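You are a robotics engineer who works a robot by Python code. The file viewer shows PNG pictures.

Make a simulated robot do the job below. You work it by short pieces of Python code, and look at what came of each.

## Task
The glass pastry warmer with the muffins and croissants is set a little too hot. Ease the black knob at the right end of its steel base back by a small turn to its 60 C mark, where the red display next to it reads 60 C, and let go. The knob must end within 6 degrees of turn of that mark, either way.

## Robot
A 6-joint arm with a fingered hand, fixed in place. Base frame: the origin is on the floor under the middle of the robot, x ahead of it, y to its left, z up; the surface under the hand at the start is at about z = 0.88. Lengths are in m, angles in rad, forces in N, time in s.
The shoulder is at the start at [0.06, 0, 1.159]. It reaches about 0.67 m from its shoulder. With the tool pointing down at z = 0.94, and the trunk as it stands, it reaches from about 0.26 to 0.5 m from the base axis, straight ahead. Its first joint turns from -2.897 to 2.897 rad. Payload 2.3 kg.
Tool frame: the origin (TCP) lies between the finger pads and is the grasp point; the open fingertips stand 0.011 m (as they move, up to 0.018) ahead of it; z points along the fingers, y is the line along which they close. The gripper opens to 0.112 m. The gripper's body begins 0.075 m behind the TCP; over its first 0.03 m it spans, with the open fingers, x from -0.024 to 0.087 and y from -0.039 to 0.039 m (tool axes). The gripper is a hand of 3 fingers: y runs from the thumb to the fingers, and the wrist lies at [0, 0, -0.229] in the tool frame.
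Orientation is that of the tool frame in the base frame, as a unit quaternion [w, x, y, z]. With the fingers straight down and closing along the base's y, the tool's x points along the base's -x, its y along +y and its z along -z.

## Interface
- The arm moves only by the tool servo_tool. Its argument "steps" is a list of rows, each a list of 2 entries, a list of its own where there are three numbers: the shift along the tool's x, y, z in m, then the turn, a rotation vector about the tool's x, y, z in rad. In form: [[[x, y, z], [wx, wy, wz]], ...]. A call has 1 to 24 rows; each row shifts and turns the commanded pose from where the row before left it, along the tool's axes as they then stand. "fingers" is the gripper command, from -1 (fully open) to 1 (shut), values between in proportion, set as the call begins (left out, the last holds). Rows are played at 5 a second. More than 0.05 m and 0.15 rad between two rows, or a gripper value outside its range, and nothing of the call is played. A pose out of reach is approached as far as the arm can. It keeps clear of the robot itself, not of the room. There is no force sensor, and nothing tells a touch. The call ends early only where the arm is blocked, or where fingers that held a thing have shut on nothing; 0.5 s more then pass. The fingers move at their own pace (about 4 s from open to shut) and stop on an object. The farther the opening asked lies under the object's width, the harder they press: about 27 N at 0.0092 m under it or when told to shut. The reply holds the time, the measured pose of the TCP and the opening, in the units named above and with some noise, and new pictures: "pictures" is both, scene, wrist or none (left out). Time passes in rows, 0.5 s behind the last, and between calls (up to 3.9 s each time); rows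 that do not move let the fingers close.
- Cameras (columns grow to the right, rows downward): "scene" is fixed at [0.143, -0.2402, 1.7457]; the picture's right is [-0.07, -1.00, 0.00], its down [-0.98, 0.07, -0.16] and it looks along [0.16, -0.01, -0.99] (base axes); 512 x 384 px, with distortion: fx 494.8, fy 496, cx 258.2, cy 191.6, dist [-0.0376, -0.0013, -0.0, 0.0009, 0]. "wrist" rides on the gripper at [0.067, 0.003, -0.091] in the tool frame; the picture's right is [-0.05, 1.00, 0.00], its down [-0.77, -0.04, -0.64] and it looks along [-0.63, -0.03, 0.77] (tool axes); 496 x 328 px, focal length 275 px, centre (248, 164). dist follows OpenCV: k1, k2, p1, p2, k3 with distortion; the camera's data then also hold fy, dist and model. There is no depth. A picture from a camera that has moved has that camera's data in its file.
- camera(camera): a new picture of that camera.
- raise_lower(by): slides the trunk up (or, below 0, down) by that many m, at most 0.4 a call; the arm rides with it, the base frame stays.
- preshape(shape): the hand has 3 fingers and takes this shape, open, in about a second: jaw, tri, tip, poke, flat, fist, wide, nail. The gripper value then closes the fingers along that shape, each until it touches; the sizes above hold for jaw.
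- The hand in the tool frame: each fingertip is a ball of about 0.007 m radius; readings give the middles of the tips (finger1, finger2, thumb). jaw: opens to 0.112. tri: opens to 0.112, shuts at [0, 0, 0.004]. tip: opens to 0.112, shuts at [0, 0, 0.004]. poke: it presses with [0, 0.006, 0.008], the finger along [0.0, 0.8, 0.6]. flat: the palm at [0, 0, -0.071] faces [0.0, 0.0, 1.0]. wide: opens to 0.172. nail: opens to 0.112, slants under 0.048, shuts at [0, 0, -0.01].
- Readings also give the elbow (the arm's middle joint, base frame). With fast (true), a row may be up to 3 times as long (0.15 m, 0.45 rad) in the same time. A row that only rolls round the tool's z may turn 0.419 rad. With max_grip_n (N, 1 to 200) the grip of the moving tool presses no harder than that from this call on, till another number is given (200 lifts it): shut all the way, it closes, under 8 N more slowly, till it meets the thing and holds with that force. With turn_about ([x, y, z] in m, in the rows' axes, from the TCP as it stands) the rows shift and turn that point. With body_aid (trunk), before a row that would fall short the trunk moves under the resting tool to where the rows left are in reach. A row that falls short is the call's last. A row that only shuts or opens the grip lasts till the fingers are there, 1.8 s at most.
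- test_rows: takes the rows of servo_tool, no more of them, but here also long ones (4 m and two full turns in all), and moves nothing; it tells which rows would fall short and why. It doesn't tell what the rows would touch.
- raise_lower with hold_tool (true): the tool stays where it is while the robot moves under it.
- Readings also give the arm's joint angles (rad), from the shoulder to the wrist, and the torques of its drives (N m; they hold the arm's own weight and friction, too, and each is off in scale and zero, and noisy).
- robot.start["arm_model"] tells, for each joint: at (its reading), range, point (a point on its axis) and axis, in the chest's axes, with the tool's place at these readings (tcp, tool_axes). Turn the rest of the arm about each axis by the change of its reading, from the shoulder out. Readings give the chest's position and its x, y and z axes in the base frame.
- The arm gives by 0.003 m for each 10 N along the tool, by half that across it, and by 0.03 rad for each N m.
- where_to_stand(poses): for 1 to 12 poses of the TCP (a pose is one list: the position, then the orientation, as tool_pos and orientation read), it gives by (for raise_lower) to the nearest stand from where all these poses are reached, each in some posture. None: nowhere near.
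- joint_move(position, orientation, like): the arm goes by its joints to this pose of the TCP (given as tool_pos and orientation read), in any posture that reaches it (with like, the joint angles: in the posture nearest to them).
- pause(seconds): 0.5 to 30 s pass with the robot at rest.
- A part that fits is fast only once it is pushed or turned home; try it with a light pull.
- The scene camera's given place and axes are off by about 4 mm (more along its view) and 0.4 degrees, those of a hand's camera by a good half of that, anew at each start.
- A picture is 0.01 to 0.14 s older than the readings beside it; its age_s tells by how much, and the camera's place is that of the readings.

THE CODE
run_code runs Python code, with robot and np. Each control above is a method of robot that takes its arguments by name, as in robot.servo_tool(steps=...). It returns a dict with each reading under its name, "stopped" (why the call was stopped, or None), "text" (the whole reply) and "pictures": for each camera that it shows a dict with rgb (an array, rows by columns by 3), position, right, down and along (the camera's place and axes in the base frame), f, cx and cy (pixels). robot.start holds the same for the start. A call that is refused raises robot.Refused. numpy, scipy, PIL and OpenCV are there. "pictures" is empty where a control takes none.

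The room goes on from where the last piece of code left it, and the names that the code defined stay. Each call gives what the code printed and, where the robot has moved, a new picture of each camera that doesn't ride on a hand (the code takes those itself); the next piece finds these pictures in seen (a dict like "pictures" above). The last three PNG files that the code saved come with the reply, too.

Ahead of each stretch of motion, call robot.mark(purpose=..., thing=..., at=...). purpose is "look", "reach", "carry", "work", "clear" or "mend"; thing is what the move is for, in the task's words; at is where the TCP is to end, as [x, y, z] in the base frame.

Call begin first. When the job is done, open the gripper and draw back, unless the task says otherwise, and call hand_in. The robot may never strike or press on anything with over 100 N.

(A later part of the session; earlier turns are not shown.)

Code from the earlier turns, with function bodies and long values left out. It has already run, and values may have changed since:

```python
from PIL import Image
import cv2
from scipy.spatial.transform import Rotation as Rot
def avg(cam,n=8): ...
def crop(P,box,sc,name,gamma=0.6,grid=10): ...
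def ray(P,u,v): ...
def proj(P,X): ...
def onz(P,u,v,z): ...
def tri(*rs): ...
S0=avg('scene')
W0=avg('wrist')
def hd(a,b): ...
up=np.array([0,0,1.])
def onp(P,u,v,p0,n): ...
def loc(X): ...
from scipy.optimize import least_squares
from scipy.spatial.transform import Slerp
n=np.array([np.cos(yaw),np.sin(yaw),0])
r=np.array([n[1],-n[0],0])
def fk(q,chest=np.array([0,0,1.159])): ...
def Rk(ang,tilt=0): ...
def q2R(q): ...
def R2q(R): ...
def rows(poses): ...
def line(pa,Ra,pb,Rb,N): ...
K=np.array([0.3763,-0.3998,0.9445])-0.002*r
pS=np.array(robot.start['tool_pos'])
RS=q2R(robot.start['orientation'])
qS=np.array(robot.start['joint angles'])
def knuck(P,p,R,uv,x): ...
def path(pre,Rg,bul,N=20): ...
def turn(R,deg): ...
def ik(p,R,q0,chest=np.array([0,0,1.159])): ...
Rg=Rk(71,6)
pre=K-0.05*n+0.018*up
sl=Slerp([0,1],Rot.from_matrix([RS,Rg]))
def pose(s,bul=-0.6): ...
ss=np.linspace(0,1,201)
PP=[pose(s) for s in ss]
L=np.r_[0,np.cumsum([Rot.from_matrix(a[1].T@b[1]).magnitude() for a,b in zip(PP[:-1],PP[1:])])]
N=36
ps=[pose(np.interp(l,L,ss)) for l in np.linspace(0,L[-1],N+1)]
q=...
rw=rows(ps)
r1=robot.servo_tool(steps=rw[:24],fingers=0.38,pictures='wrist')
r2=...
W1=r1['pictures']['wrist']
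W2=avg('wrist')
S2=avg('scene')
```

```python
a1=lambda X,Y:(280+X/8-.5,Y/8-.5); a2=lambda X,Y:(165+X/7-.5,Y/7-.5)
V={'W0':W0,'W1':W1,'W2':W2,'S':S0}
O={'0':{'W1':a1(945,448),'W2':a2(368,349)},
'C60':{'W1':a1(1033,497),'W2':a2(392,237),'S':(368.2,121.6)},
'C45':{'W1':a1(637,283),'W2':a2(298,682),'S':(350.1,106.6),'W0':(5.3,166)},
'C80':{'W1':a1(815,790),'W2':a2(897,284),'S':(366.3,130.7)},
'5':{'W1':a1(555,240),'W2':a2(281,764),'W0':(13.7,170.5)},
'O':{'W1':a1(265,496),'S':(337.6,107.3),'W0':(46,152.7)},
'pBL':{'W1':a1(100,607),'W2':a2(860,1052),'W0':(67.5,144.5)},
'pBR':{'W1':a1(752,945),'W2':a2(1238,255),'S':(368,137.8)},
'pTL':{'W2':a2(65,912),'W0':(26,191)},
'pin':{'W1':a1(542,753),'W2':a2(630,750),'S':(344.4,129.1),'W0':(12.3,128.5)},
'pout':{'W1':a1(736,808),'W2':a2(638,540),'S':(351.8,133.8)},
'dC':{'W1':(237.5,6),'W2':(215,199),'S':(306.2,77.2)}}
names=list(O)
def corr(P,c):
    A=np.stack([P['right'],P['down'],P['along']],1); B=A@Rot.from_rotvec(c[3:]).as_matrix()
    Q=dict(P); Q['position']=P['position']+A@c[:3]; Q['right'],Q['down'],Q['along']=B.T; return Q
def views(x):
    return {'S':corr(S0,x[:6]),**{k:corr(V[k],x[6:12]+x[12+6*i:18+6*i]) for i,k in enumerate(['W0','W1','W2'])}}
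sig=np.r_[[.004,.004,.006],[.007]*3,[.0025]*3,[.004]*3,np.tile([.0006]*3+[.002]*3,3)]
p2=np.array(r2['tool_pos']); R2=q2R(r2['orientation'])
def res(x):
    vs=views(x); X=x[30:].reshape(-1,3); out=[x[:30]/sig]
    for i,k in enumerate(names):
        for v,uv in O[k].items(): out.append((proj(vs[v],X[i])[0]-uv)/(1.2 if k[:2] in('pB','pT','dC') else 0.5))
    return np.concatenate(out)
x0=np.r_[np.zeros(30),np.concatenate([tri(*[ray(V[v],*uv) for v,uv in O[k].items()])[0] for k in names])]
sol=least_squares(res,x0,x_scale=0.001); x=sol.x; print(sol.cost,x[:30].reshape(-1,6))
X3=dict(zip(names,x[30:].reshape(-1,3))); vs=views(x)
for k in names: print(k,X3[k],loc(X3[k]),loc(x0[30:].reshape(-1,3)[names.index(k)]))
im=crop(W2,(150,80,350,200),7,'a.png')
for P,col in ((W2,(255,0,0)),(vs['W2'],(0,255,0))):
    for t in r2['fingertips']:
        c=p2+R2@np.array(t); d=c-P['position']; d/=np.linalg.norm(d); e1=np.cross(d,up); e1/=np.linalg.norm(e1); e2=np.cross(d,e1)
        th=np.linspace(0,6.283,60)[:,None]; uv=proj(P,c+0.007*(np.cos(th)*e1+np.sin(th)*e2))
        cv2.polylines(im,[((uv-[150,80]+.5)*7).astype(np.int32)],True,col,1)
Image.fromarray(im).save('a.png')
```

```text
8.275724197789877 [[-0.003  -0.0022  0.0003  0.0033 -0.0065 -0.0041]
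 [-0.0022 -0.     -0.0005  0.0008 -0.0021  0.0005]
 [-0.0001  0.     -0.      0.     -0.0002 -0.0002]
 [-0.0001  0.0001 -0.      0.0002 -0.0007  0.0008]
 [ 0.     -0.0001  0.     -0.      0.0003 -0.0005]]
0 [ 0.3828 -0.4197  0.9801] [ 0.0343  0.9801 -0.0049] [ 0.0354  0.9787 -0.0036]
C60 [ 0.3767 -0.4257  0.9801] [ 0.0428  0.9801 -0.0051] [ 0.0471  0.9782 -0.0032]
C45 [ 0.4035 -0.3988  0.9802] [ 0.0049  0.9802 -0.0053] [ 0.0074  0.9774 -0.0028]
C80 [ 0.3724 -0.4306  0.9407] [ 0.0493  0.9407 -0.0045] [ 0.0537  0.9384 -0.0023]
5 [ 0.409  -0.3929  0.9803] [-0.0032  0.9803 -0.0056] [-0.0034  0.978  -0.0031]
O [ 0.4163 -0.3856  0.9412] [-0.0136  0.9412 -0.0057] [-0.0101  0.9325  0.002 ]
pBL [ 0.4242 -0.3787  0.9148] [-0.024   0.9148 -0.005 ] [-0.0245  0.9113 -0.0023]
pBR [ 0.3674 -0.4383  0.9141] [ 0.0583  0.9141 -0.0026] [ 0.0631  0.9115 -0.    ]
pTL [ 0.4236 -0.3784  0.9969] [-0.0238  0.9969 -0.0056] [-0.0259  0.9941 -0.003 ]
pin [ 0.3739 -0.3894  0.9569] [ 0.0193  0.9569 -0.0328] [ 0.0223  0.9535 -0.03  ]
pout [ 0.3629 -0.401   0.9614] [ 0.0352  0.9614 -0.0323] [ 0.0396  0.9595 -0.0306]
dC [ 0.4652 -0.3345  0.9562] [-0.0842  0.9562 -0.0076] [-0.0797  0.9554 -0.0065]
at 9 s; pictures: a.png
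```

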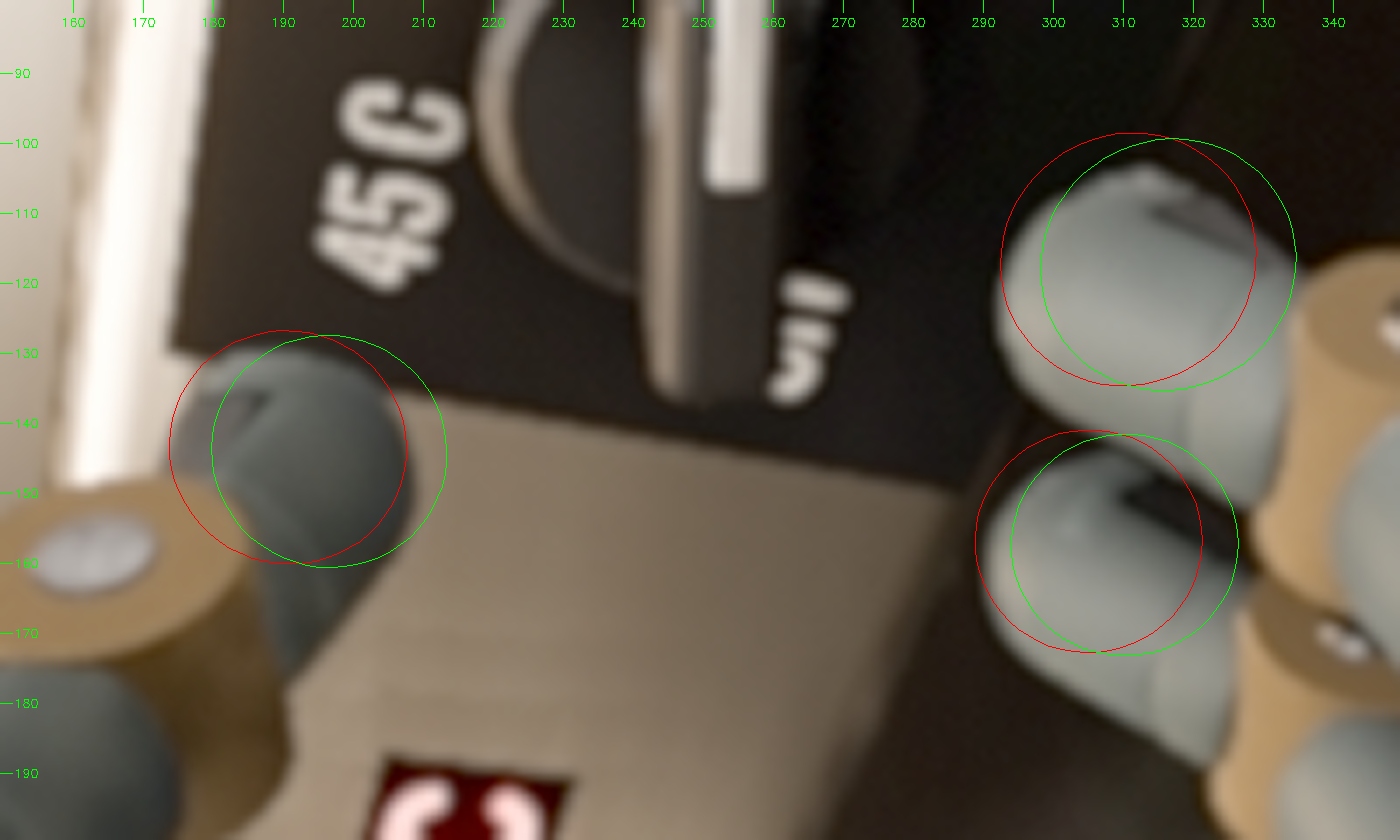

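```python
p1=np.array(r1['tool_pos']); R1=q2R(r1['orientation'])
def intool(P,p,R):
    Q=dict(P); Q['position']=R.T@(P['position']-p)
    for k in ('right','down','along'): Q[k]=R.T@P[k]
    return Q
CT=intool(W1,p1,R1); print([CT[k] for k in ('position','right','down','along')]); print([intool(W2,p2,R2)[k] for k in ('position','right','down','along')])
tips=np.array(r2['fingertips']); tipuv=np.array([[309.8,121],[305.2,159.5],[191.3,145.5]])
tipS=np.array([[336,154.5],[327,149],[329.5,135.5]])
sig=np.r_[[.004,.004,.006],[.007]*3,[.0025]*3,[.004]*3,np.tile([.001]*3+[.003]*3,3)]
pl=[names.index(k) for k in ['0','C60','C45','C80','5','O']]
def res2(x):
    X=x[30:].reshape(-1,3); d=X[pl]@n
    return np.r_[res(x),((proj(corr(CT,x[6:12]),tips)-tipuv)/[1,2]).ravel(),((proj(corr(S0,x[:6]),p2+tips@R2.T)-tipS)/1.2).ravel(),(d-d.mean())/0.0003]
sol=least_squares(res2,x0,x_scale=0.001); x=sol.x; print(sol.cost,x[:30].reshape(-1,6))
X3=dict(zip(names,x[30:].reshape(-1,3))); vs=views(x)
for k in names: print(k,X3[k],loc(X3[k]))
def rect(P,c,half=0.045,N=900,gamma=0.5):
    g=np.linspace(-half,half,N); A,B=np.meshgrid(g,-g); pts=c+A.reshape(-1,1)*r+B.reshape(-1,1)*up
    uv=proj(P,pts).reshape(N,N,2).astype(np.float32)
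    im=(255*(np.clip(P['rgb'],0,255)/255.)**gamma).astype(np.uint8)
    return cv2.remap(im,uv[...,0],uv[...,1],cv2.INTER_CUBIC)
dpl=np.mean([X3[names[i]]@n for i in pl]); dv=X3['pout']-X3['pin']; print('ptr angle',np.degrees(np.arctan2(dv@r,dv[2])),np.linalg.norm(dv))
Cf=X3['pin']-0.001*dv/np.linalg.norm(dv); Cp=Cf+n*(dpl-Cf@n); print(Cf,Cp,dpl-Cf@n)
def deco(im,angs=(-120,-40,40,120)):
    im=im.copy(); N=im.shape[0]; c=N//2
    for a in angs: cv2.line(im,(c,c),(int(c+c*np.sin(np.radians(a))),int(c-c*np.cos(np.radians(a)))),(0,255,0),1)
    cv2.circle(im,(c,c),int(0.018/0.09*N),(255,0,0),1); cv2.circle(im,(c,c),int(0.03/0.09*N),(0,128,255),1); return im
Image.fromarray(np.vstack([np.hstack([deco(rect(vs[v],Cp-d*n,N=600)) for d in (0,0.011,dpl-Cf@n)]) for v in ('W2','W1')])).save('a.png')
```

```text
[array([ 0.0673,  0.0023, -0.0909]), array([-0.0485,  0.9988, -0.0002]), array([-0.7718, -0.0376, -0.6349]), array([-0.634 , -0.0307,  0.7726])]
[array([ 0.066 ,  0.0022, -0.0914]), array([-0.0492,  0.9989, -0.001 ]), array([-0.7689, -0.0384, -0.6382]), array([-0.6375, -0.0307,  0.7697])]
12.856217020674338 [[-0.0025 -0.0015 -0.0004  0.0029 -0.0062 -0.0033]
 [ 0.0003  0.0005 -0.0005  0.0013 -0.0044  0.0023]
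 [-0.0005 -0.0004 -0.0004  0.0013 -0.002   0.0007]
 [-0.0011  0.0004  0.0003 -0.0004 -0.0029  0.0016]
 [-0.0003 -0.0012 -0.0002  0.0012  0.0003 -0.0011]]
0 [ 0.3822 -0.4209  0.9786] [ 0.0356  0.9786 -0.0045]
C60 [ 0.3761 -0.4269  0.9785] [ 0.0442  0.9785 -0.0046]
C45 [ 0.4031 -0.4001  0.9786] [ 0.0061  0.9786 -0.0046]
C80 [ 0.3715 -0.4316  0.9392] [ 0.0506  0.9392 -0.0045]
5 [ 0.4089 -0.3944  0.9787] [-0.002   0.9787 -0.0047]
O [ 0.4164 -0.387   0.9391] [-0.0125  0.9391 -0.0046]
pBL [ 0.424  -0.3799  0.9131] [-0.023   0.9131 -0.0043]
pBR [ 0.3668 -0.4394  0.9124] [ 0.0595  0.9124 -0.0022]
pTL [ 0.4237 -0.3798  0.9955] [-0.0229  0.9955 -0.0046]
pin [ 0.3734 -0.3906  0.9553] [ 0.0205  0.9553 -0.0323]
pout [ 0.3623 -0.4022  0.9597] [ 0.0365  0.9597 -0.0319]
dC [ 0.4653 -0.3356  0.9548] [-0.0835  0.9548 -0.0067]
ptr angle 74.55141135299961 0.016644453986839215
[ 0.3741 -0.3899  0.955 ] [ 0.3936 -0.4096  0.955 ] 0.027765089399729215
at 9 s; pictures: a.png
```

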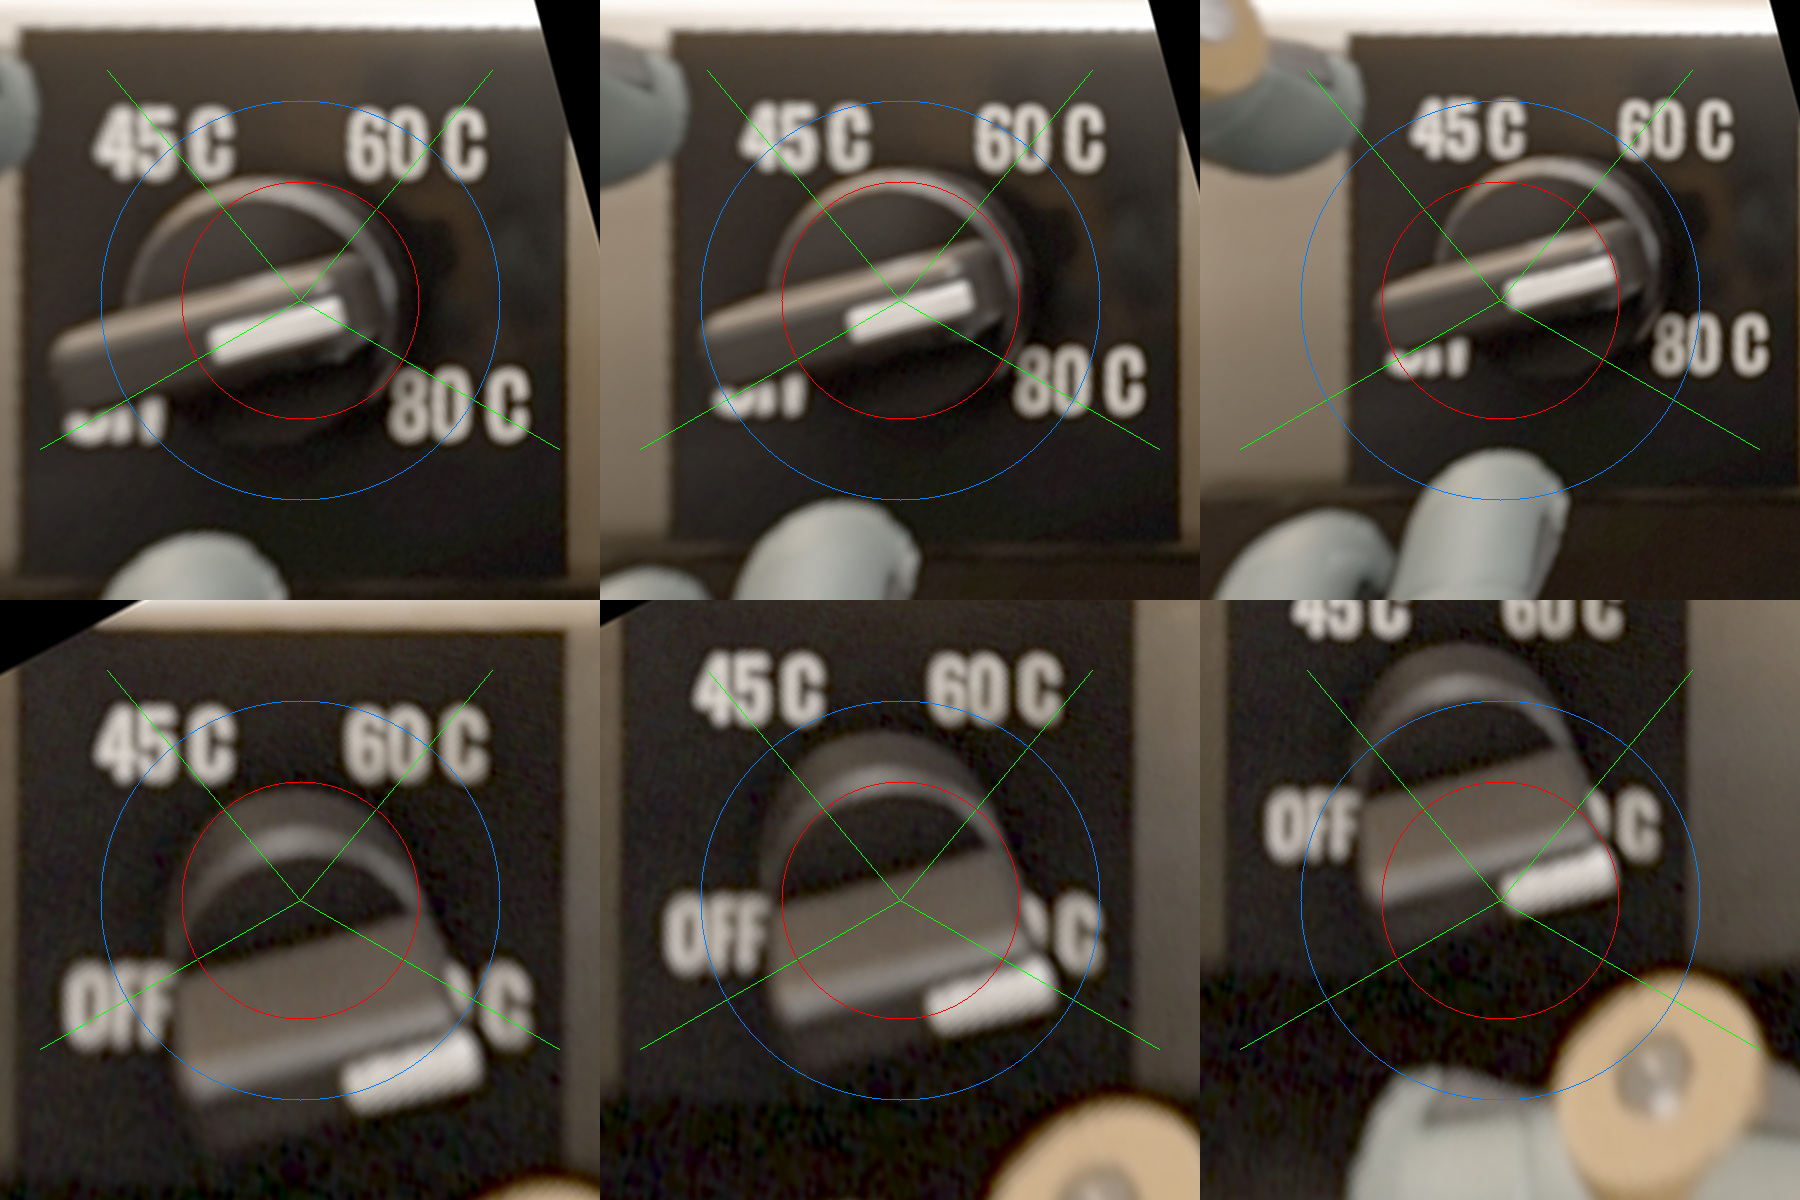

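```python
print('bracket',tri(ray(vs['W1'],436.5,159),ray(vs['S'],408.5,166.5)))
for uv,xx in [((163,159),.01),((95,213),.011),((355,126),.02),((414,179),.021)]: print(knuck(W2,p2,R2,uv,xx))
Cp=Cp-0.001*r-0.0003*up
G=Cp-0.025*n; RG=Rk(74.5,3)
ts=np.linspace(0,1,9); sl2=Slerp([0,1],Rot.from_matrix([ps[-1][1],RG]))
dd=G-ps[-1][0]; dn=(dd@n)*n; dl=dd-dn
ap=[]
for t in ts:
    s=0.4*t+0.6*(3*t*t-2*t**3); s2=1-(1-min(1,s/0.8))**2
    ap.append((ps[-1][0]+dn*s+dl*s2,sl2(s2).as_matrix()))
print(G,dd@n,dd@r,dd[2])
q,e=ik(G,RG,r2['joint angles']); print(q,ik(G,turn(RG,-38),q)[0])
print(robot.test_rows(steps=rows(ap+[(G,turn(RG,-40))]))['text'])
```

```text
bracket (array([ 0.3177, -0.5135,  0.8835]), [0.0007245561962407835, 0.0007245561962406404])
[ 0.01   -0.029  -0.0194]
[ 0.011  -0.0415 -0.043 ]
[ 0.02    0.0325 -0.0197]
[ 0.021   0.0384 -0.0447]
[ 0.3767 -0.3911  0.9547] 0.04411993945828336 -0.004402869179114571 -0.007777491349964194
[ 0.9726  1.3704  0.      1.696   2.4241  1.7385 -0.7914] [ 0.9463  1.3801  0.      1.6929  2.473   1.7614 -1.4707]
every row is in reach
fingertips at the last pose, as now bent (base frame): [[0.361, -0.411, 0.949], [0.369, -0.403, 0.933], [0.396, -0.381, 0.969]]
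at 9 s; pictures: scene
```

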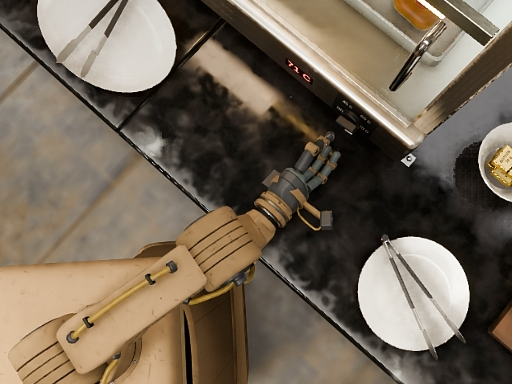

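```python
robot.mark(purpose='reach',thing='black knob of the pastry warmer',at=[float(v) for v in G])
r3=robot.servo_tool(steps=rows(ap),fingers=0.55,max_grip_n=18,pictures='wrist'); print(r3['text'])
W3=avg('wrist'); W3c=corr(W3,x[6:12]+x[24:30])
crop(W3,(0,0,496,328),3,'a.png',grid=20)
Image.fromarray(np.hstack([deco(rect(W3c,Cp-d*n,N=600),(-120,-40,40,74.5,120)) for d in (0,0.021,0.0277)])).save('b.png')
p3=np.array(r3['tool_pos']); R3=q2R(r3['orientation'])
for t in r3['fingertips']:
    d=p3+R3@np.array(t)-Cp; print(Rk(74.5).T@d)
```

```text
t: 10.7
tool_pos: [0.3766, -0.3922, 0.9542]
orientation: [-0.174, 0.365, -0.628, 0.665]
width: 0.0248
shape: jaw
fingertips: [[0.0093, 0.0195, 0.004], [-0.0103, 0.0197, 0.0037], [0.0011, -0.0203, 0.0029]]
joint angles: [0.972, 1.368, 0.0, 1.689, 2.429, 1.723, -0.782]
joint torques: [-0.53, -6.48, 0.4, -1.26, 0.0, 0.36, 0.01]
elbow: [0.1899, -0.192, 1.1739]
joints allow a turn about the tool's z of: [3.665, -2.094]
trunk travel left (down, up): [-0.514, 0.076]
chest position: [-0.0016, 0.0012, 1.1576]
chest axes: [[1.0, 0.0, 0.0006], [0.0, 1.0, -0.0001], [-0.0006, 0.0001, 1.0]]
[ 0.0099  0.0204 -0.0212]
[-0.0097  0.0206 -0.0218]
[ 0.0017 -0.0194 -0.0203]
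at 11 s; pictures: scene, a.png, b.png
```

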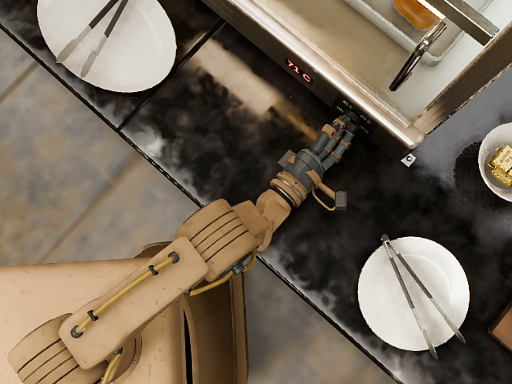

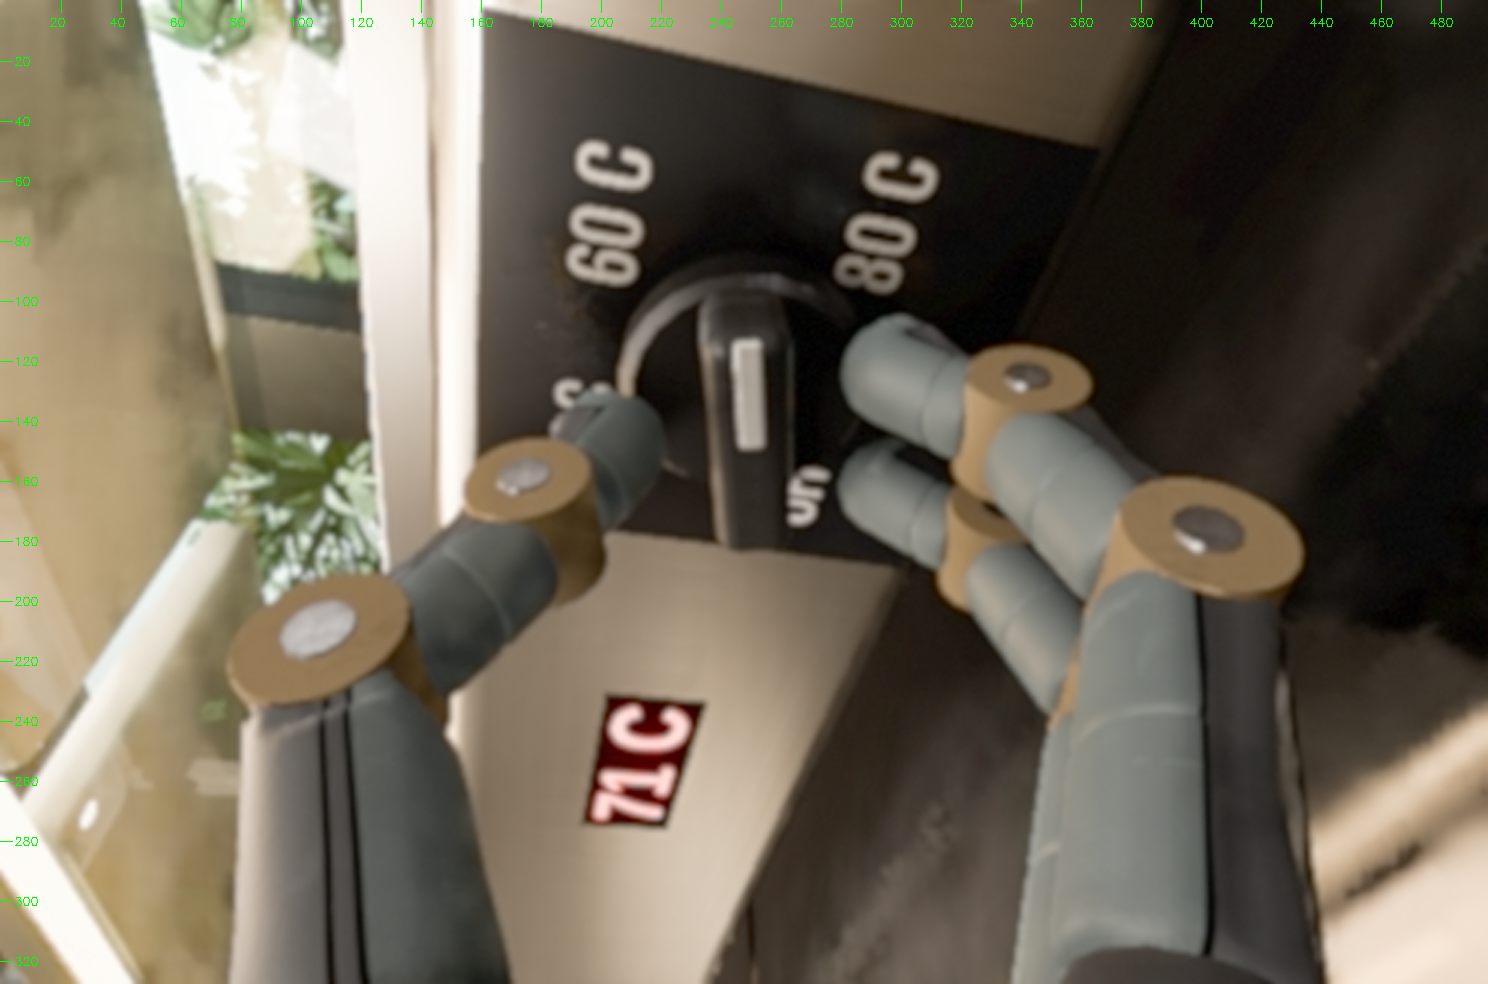

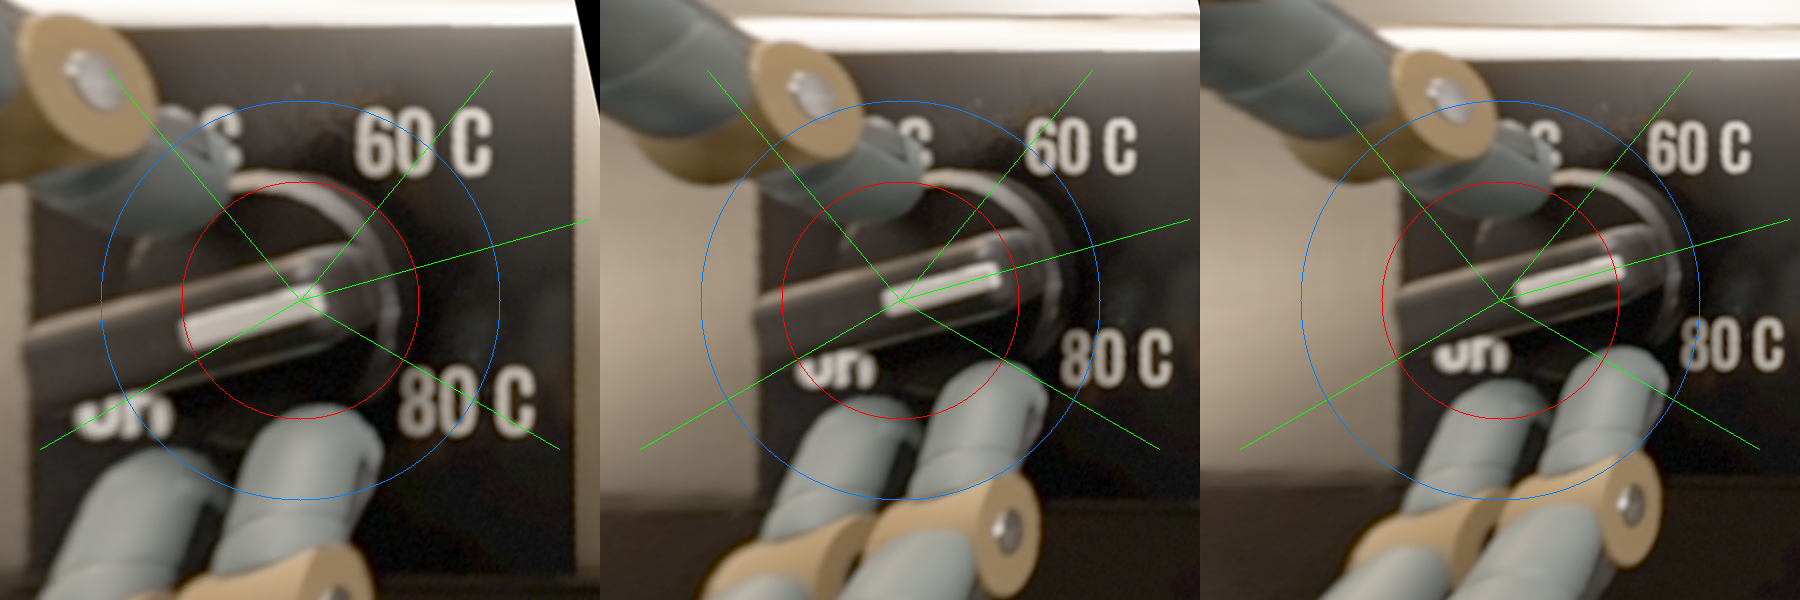

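```python
Z=[[0,0,0],[0,0,0]]
r4=robot.servo_tool(steps=[Z],fingers=1,max_grip_n=18); print(r4['text'])
W4=avg('wrist'); W4c=corr(W4,x[6:12]+x[24:30])
crop(W4,(0,0,496,328),3,'a.png',grid=20)
Image.fromarray(np.hstack([deco(rect(W4c,Cp-d*n,N=600),(-120,-40,40,74.5,120)) for d in (0,0.021,0.0277)])).save('b.png')
```

```text
t: 12.7
tool_pos: [0.3773, -0.392, 0.9544]
orientation: [-0.174, 0.365, -0.628, 0.665]
width: 0.0067
shape: jaw
fingertips: [[0.0104, 0.0105, 0.0041], [-0.0098, 0.0099, 0.0044], [0.0001, -0.0109, 0.003]]
joint angles: [0.97, 1.368, 0.0, 1.688, 2.433, 1.717, -0.78]
joint torques: [0.09, -5.8, 0.37, -0.5, 0.01, 0.27, -0.04]
elbow: [0.1899, -0.192, 1.1739]
joints allow a turn about the tool's z of: [3.665, -2.094]
trunk travel left (down, up): [-0.514, 0.076]
chest position: [-0.0014, 0.0011, 1.1576]
chest axes: [[1.0, 0.0, 0.0005], [0.0, 1.0, 0.0], [-0.0005, 0.0, 1.0]]
at 13 s; pictures: scene, a.png, b.png
```

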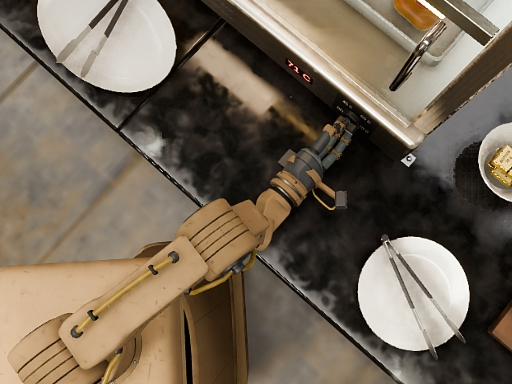

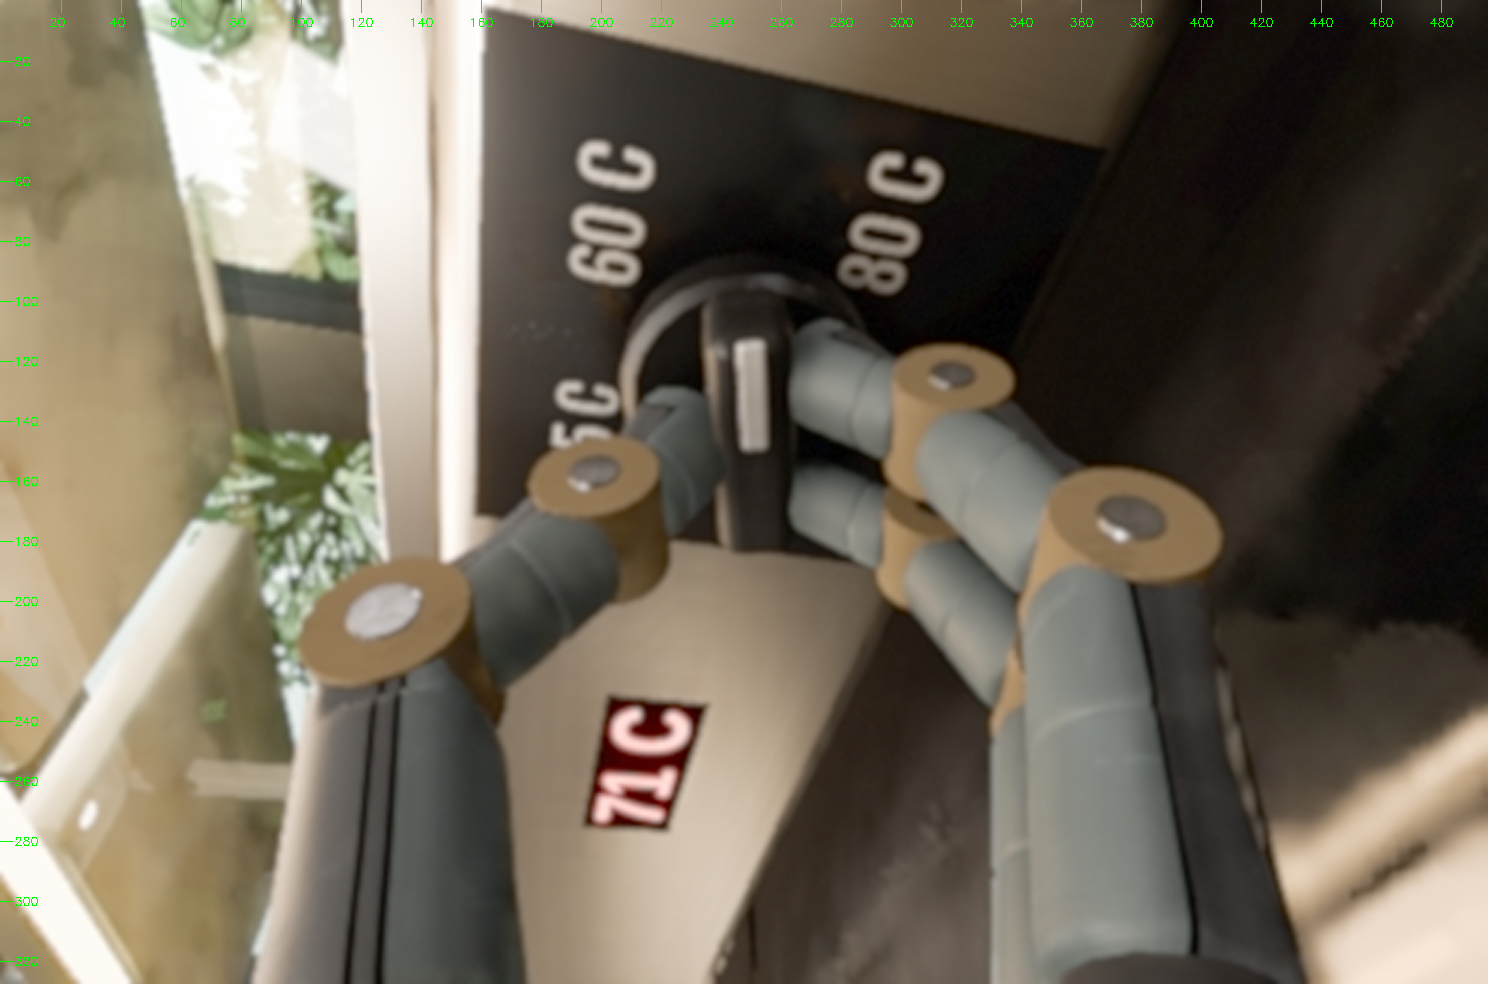

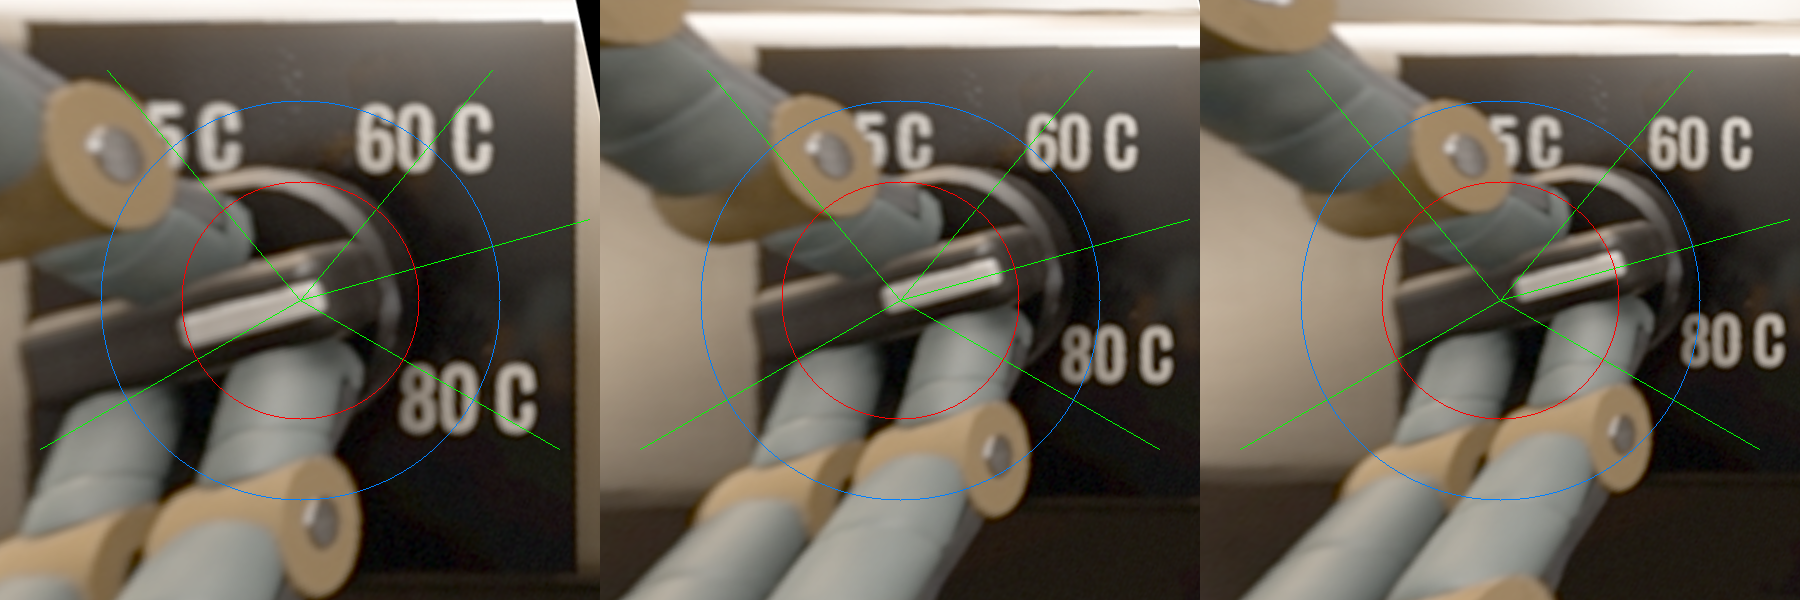

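```python
robot.mark(purpose='work',thing='black knob of the pastry warmer',at=[float(v) for v in G])
tp=[(G,turn(RG,-35*(0.4*t+0.6*(3*t*t-2*t**3)))) for t in np.linspace(0,1,11)]
r5=robot.servo_tool(steps=rows(tp)); print(r5['text'])
W5=avg('wrist'); W5c=corr(W5,x[6:12]+x[24:30])
crop(W5,(0,0,496,328),3,'a.png',grid=20)
Image.fromarray(np.hstack([deco(rect(W5c,Cp-d*n,N=800)) for d in (0,0.0277)])).save('b.png')
```

```text
t: 15.0
tool_pos: [0.3771, -0.392, 0.9541]
orientation: [0.045, 0.525, -0.495, 0.691]
width: 0.0064
shape: jaw
fingertips: [[0.0098, 0.0099, 0.0048], [-0.0099, 0.0089, 0.004], [0.0001, -0.0109, 0.003]]
joint angles: [0.942, 1.381, 0.0, 1.681, 2.482, 1.747, -1.407]
joint torques: [0.09, -5.73, 0.35, -0.78, -0.1, 0.4, -0.06]
elbow: [0.1953, -0.1885, 1.1719]
joints allow a turn about the tool's z of: [4.363, -1.571]
trunk travel left (down, up): [-0.514, 0.076]
chest position: [-0.0012, 0.0012, 1.1576]
chest axes: [[1.0, 0.0, 0.0003], [0.0, 1.0, -0.0001], [-0.0003, 0.0001, 1.0]]
at 15 s; pictures: scene, a.png, b.png
```

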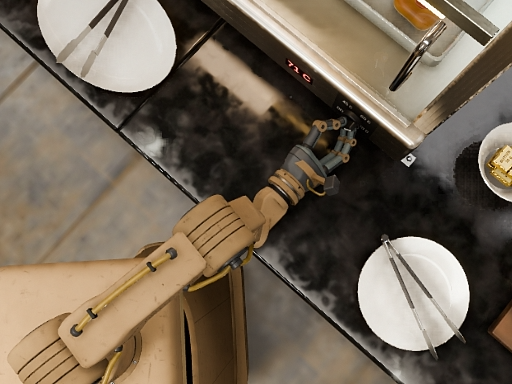

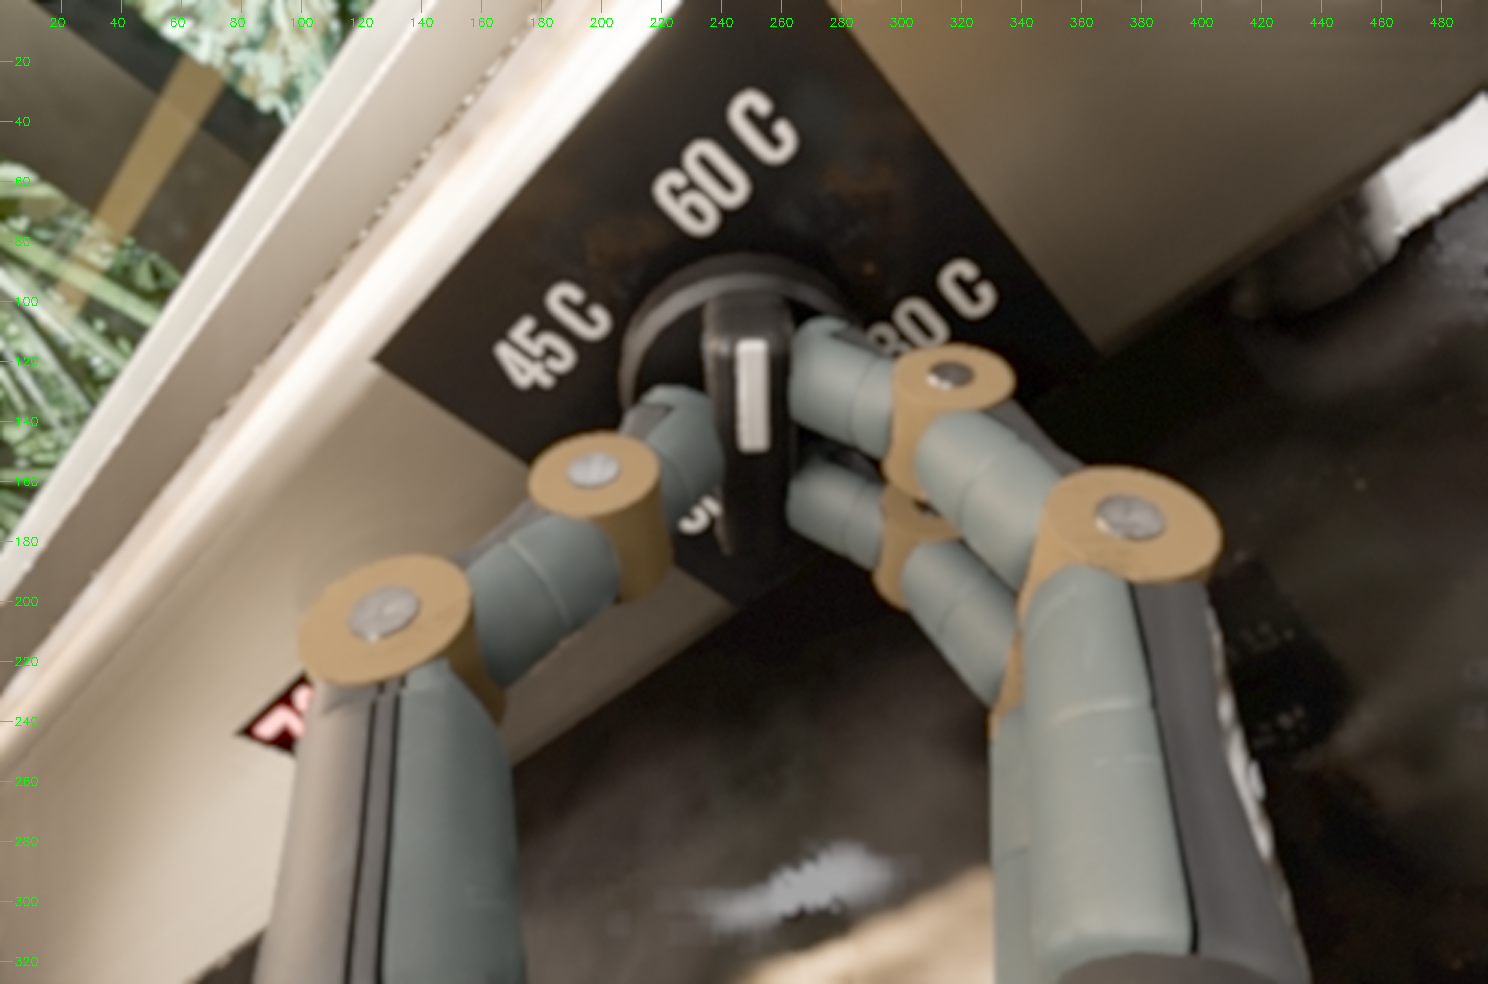

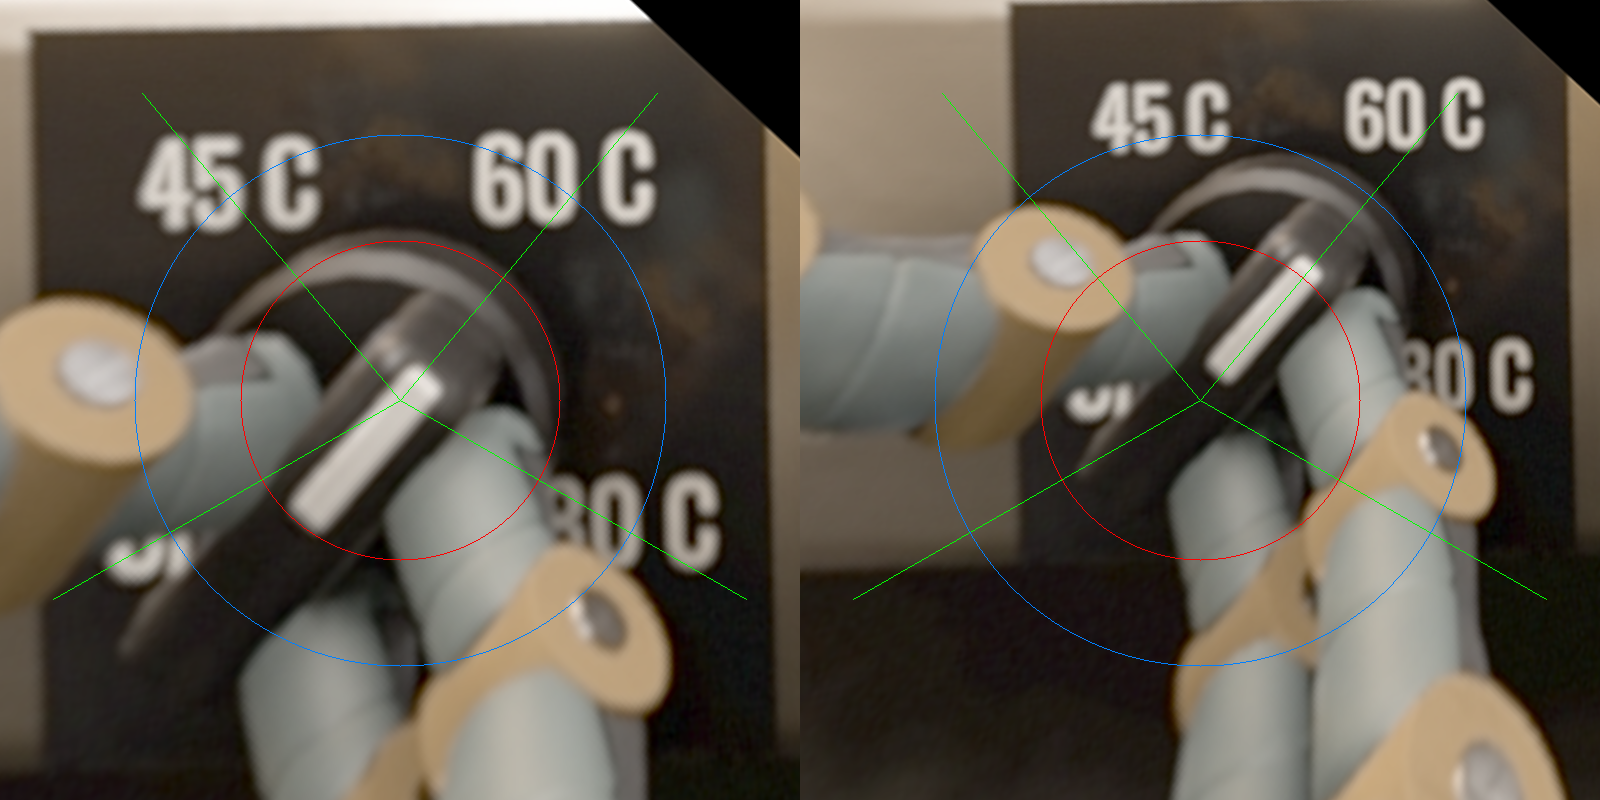

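```python
def disp(N=4):
    P=corr(avg('scene',N),x[:6]); c=X3['dC']-0.014*r
    return rect(P,c,half=0.03,N=300,gamma=0.9)[60:240]
D=[disp()]; T=[r5['t']]
for i in range(2):
    rp=robot.pause(seconds=2); D.append(disp()); T.append(rp['t'])
print(T); Image.fromarray(np.hstack(D)).save('a.png')
```

```text
[15.0, 17.0, 19.0]
at 19 s; pictures: scene, a.png
```

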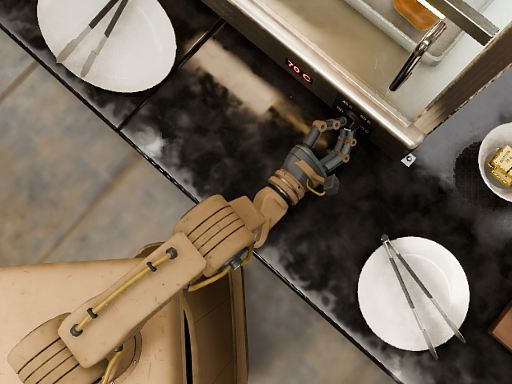

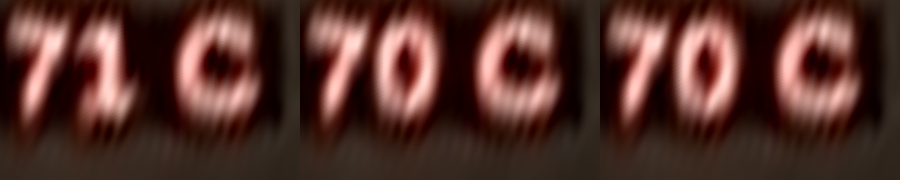

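```python
from scipy import ndimage as ndi
def measure(P,name):
    Pc=corr(P,x[6:12]+x[24:30]); N=900
    A=rect(Pc,Cp,N=N,gamma=1).mean(2); B=rect(Pc,Cp-0.0277*n,N=N,gamma=1).mean(2)
    lab,k=ndi.label(B>110); c=lab[int(450-100*np.cos(.7)),int(450+100*np.sin(.7))]
    yy,xx=np.nonzero(lab==c); w,v=np.linalg.eigh(np.cov(xx,-yy)); d=v[:,1]*np.sign(v[1,1]); ang=np.degrees(np.arctan2(d[0],d[1]))
    xs=np.arange(250,680,10); ys=[np.argmin(np.diff(ndi.gaussian_filter1d(A[:90,i-3:i+4].mean(1),2))) for i in xs]; slope=np.degrees(np.arctan(np.polyfit(xs,ys,1)[0]))
    def bb(x0,x1):
        yy,xx=np.nonzero(A[120:270,x0:x1]>95); return np.array([x0+(xx.min()+xx.max())/2,120+(yy.min()+yy.max())/2])
    l45,l60=bb(120,380),bb(505,780)
    print('pointer',ang,'top edge slope',slope,'pointer vs plate',ang-slope,'labels',l45,l60,'label angle (R=30mm)',np.degrees(np.arcsin(np.linalg.norm(l60-l45)/2/300)))
    Image.fromarray(np.hstack([deco(rect(Pc,Cp-d*n,N=700)) for d in (0,0.0277)])).save(name)
measure(avg('wrist'),'a.png')
```

```text
pointer 40.65408225134158 top edge slope -0.18256370528021237 pointer vs plate 40.83664595662179 labels [261. 203.] [638.5 202.5] label angle (R=30mm) 38.98870812120898
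at 19 s; pictures: a.png
```

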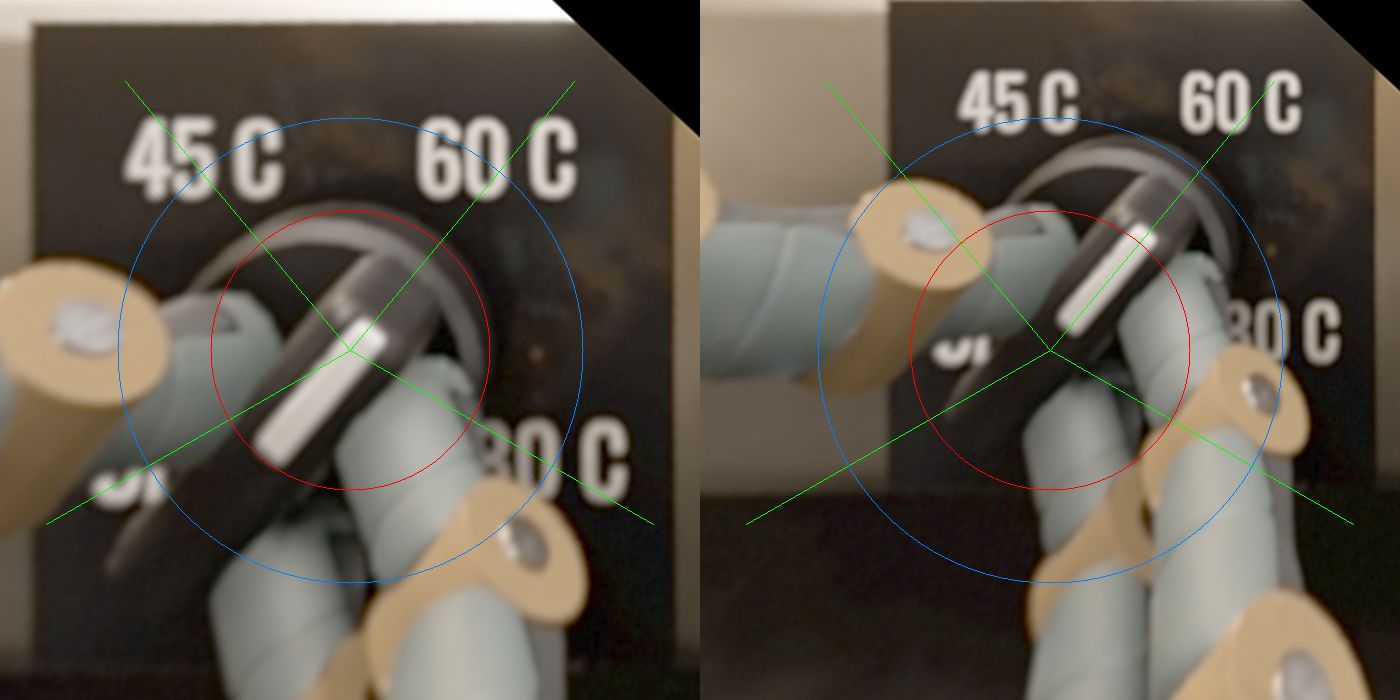

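```python
RE=tp[-1][1]; E=G-0.10*n+0.045*up
bk=[]
for t in np.linspace(0,1,9):
    s=0.3*t+0.7*(3*t*t-2*t**3); bk.append((G-0.10*n*s+0.045*up*s**1.7,RE))
tr=robot.test_rows(steps=rows(bk))['text']; print(tr)
if 'every row' in tr:
    robot.mark(purpose='clear',thing='black knob of the pastry warmer',at=[float(v) for v in E])
    r6=robot.servo_tool(steps=[Z],fingers=0.4); print(r6['width'],r6['stopped'])
    if r6['width']>0.025:
        r7=robot.servo_tool(steps=rows(bk),fingers=-0.6); print(r7['text'])
W7=avg('wrist'); crop(W7,(0,0,496,328),3,'b.png',grid=20); measure(W7,'a.png')
```

```text
every row is in reach
fingertips at the last pose, as now bent (base frame): [[0.3, -0.332, 1.002], [0.309, -0.323, 0.986], [0.315, -0.317, 1.006]]
0.0319 None
t: 22.8
tool_pos: [0.3072, -0.3201, 0.9988]
orientation: [0.046, 0.523, -0.496, 0.691]
width: 0.0878
shape: jaw
fingertips: [[0.0091, 0.0507, 0.0043], [-0.0099, 0.0524, 0.0039], [0.0002, -0.0521, 0.0032]]
joint angles: [1.03, 1.187, 0.0, 2.307, 2.019, 2.393, -1.859]
joint torques: [-0.39, -5.62, 0.42, 0.21, -0.02, 0.32, 0.02]
elbow: [0.1764, -0.1896, 1.2148]
joints allow a turn about the tool's z of: [4.712, -1.047]
trunk travel left (down, up): [-0.514, 0.076]
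chest position: [-0.0018, 0.0014, 1.1576]
chest axes: [[1.0, 0.0, 0.0008], [0.0, 1.0, -0.0002], [-0.0008, 0.0002, 1.0]]
pointer 39.46887178184772 top edge slope -0.42136124419566634 pointer vs plate 39.89023302604338 labels [263.5 201.5] [641.5 201.5] label angle (R=30mm) 39.0501225361535
at 23 s; pictures: scene, b.png, a.png
```

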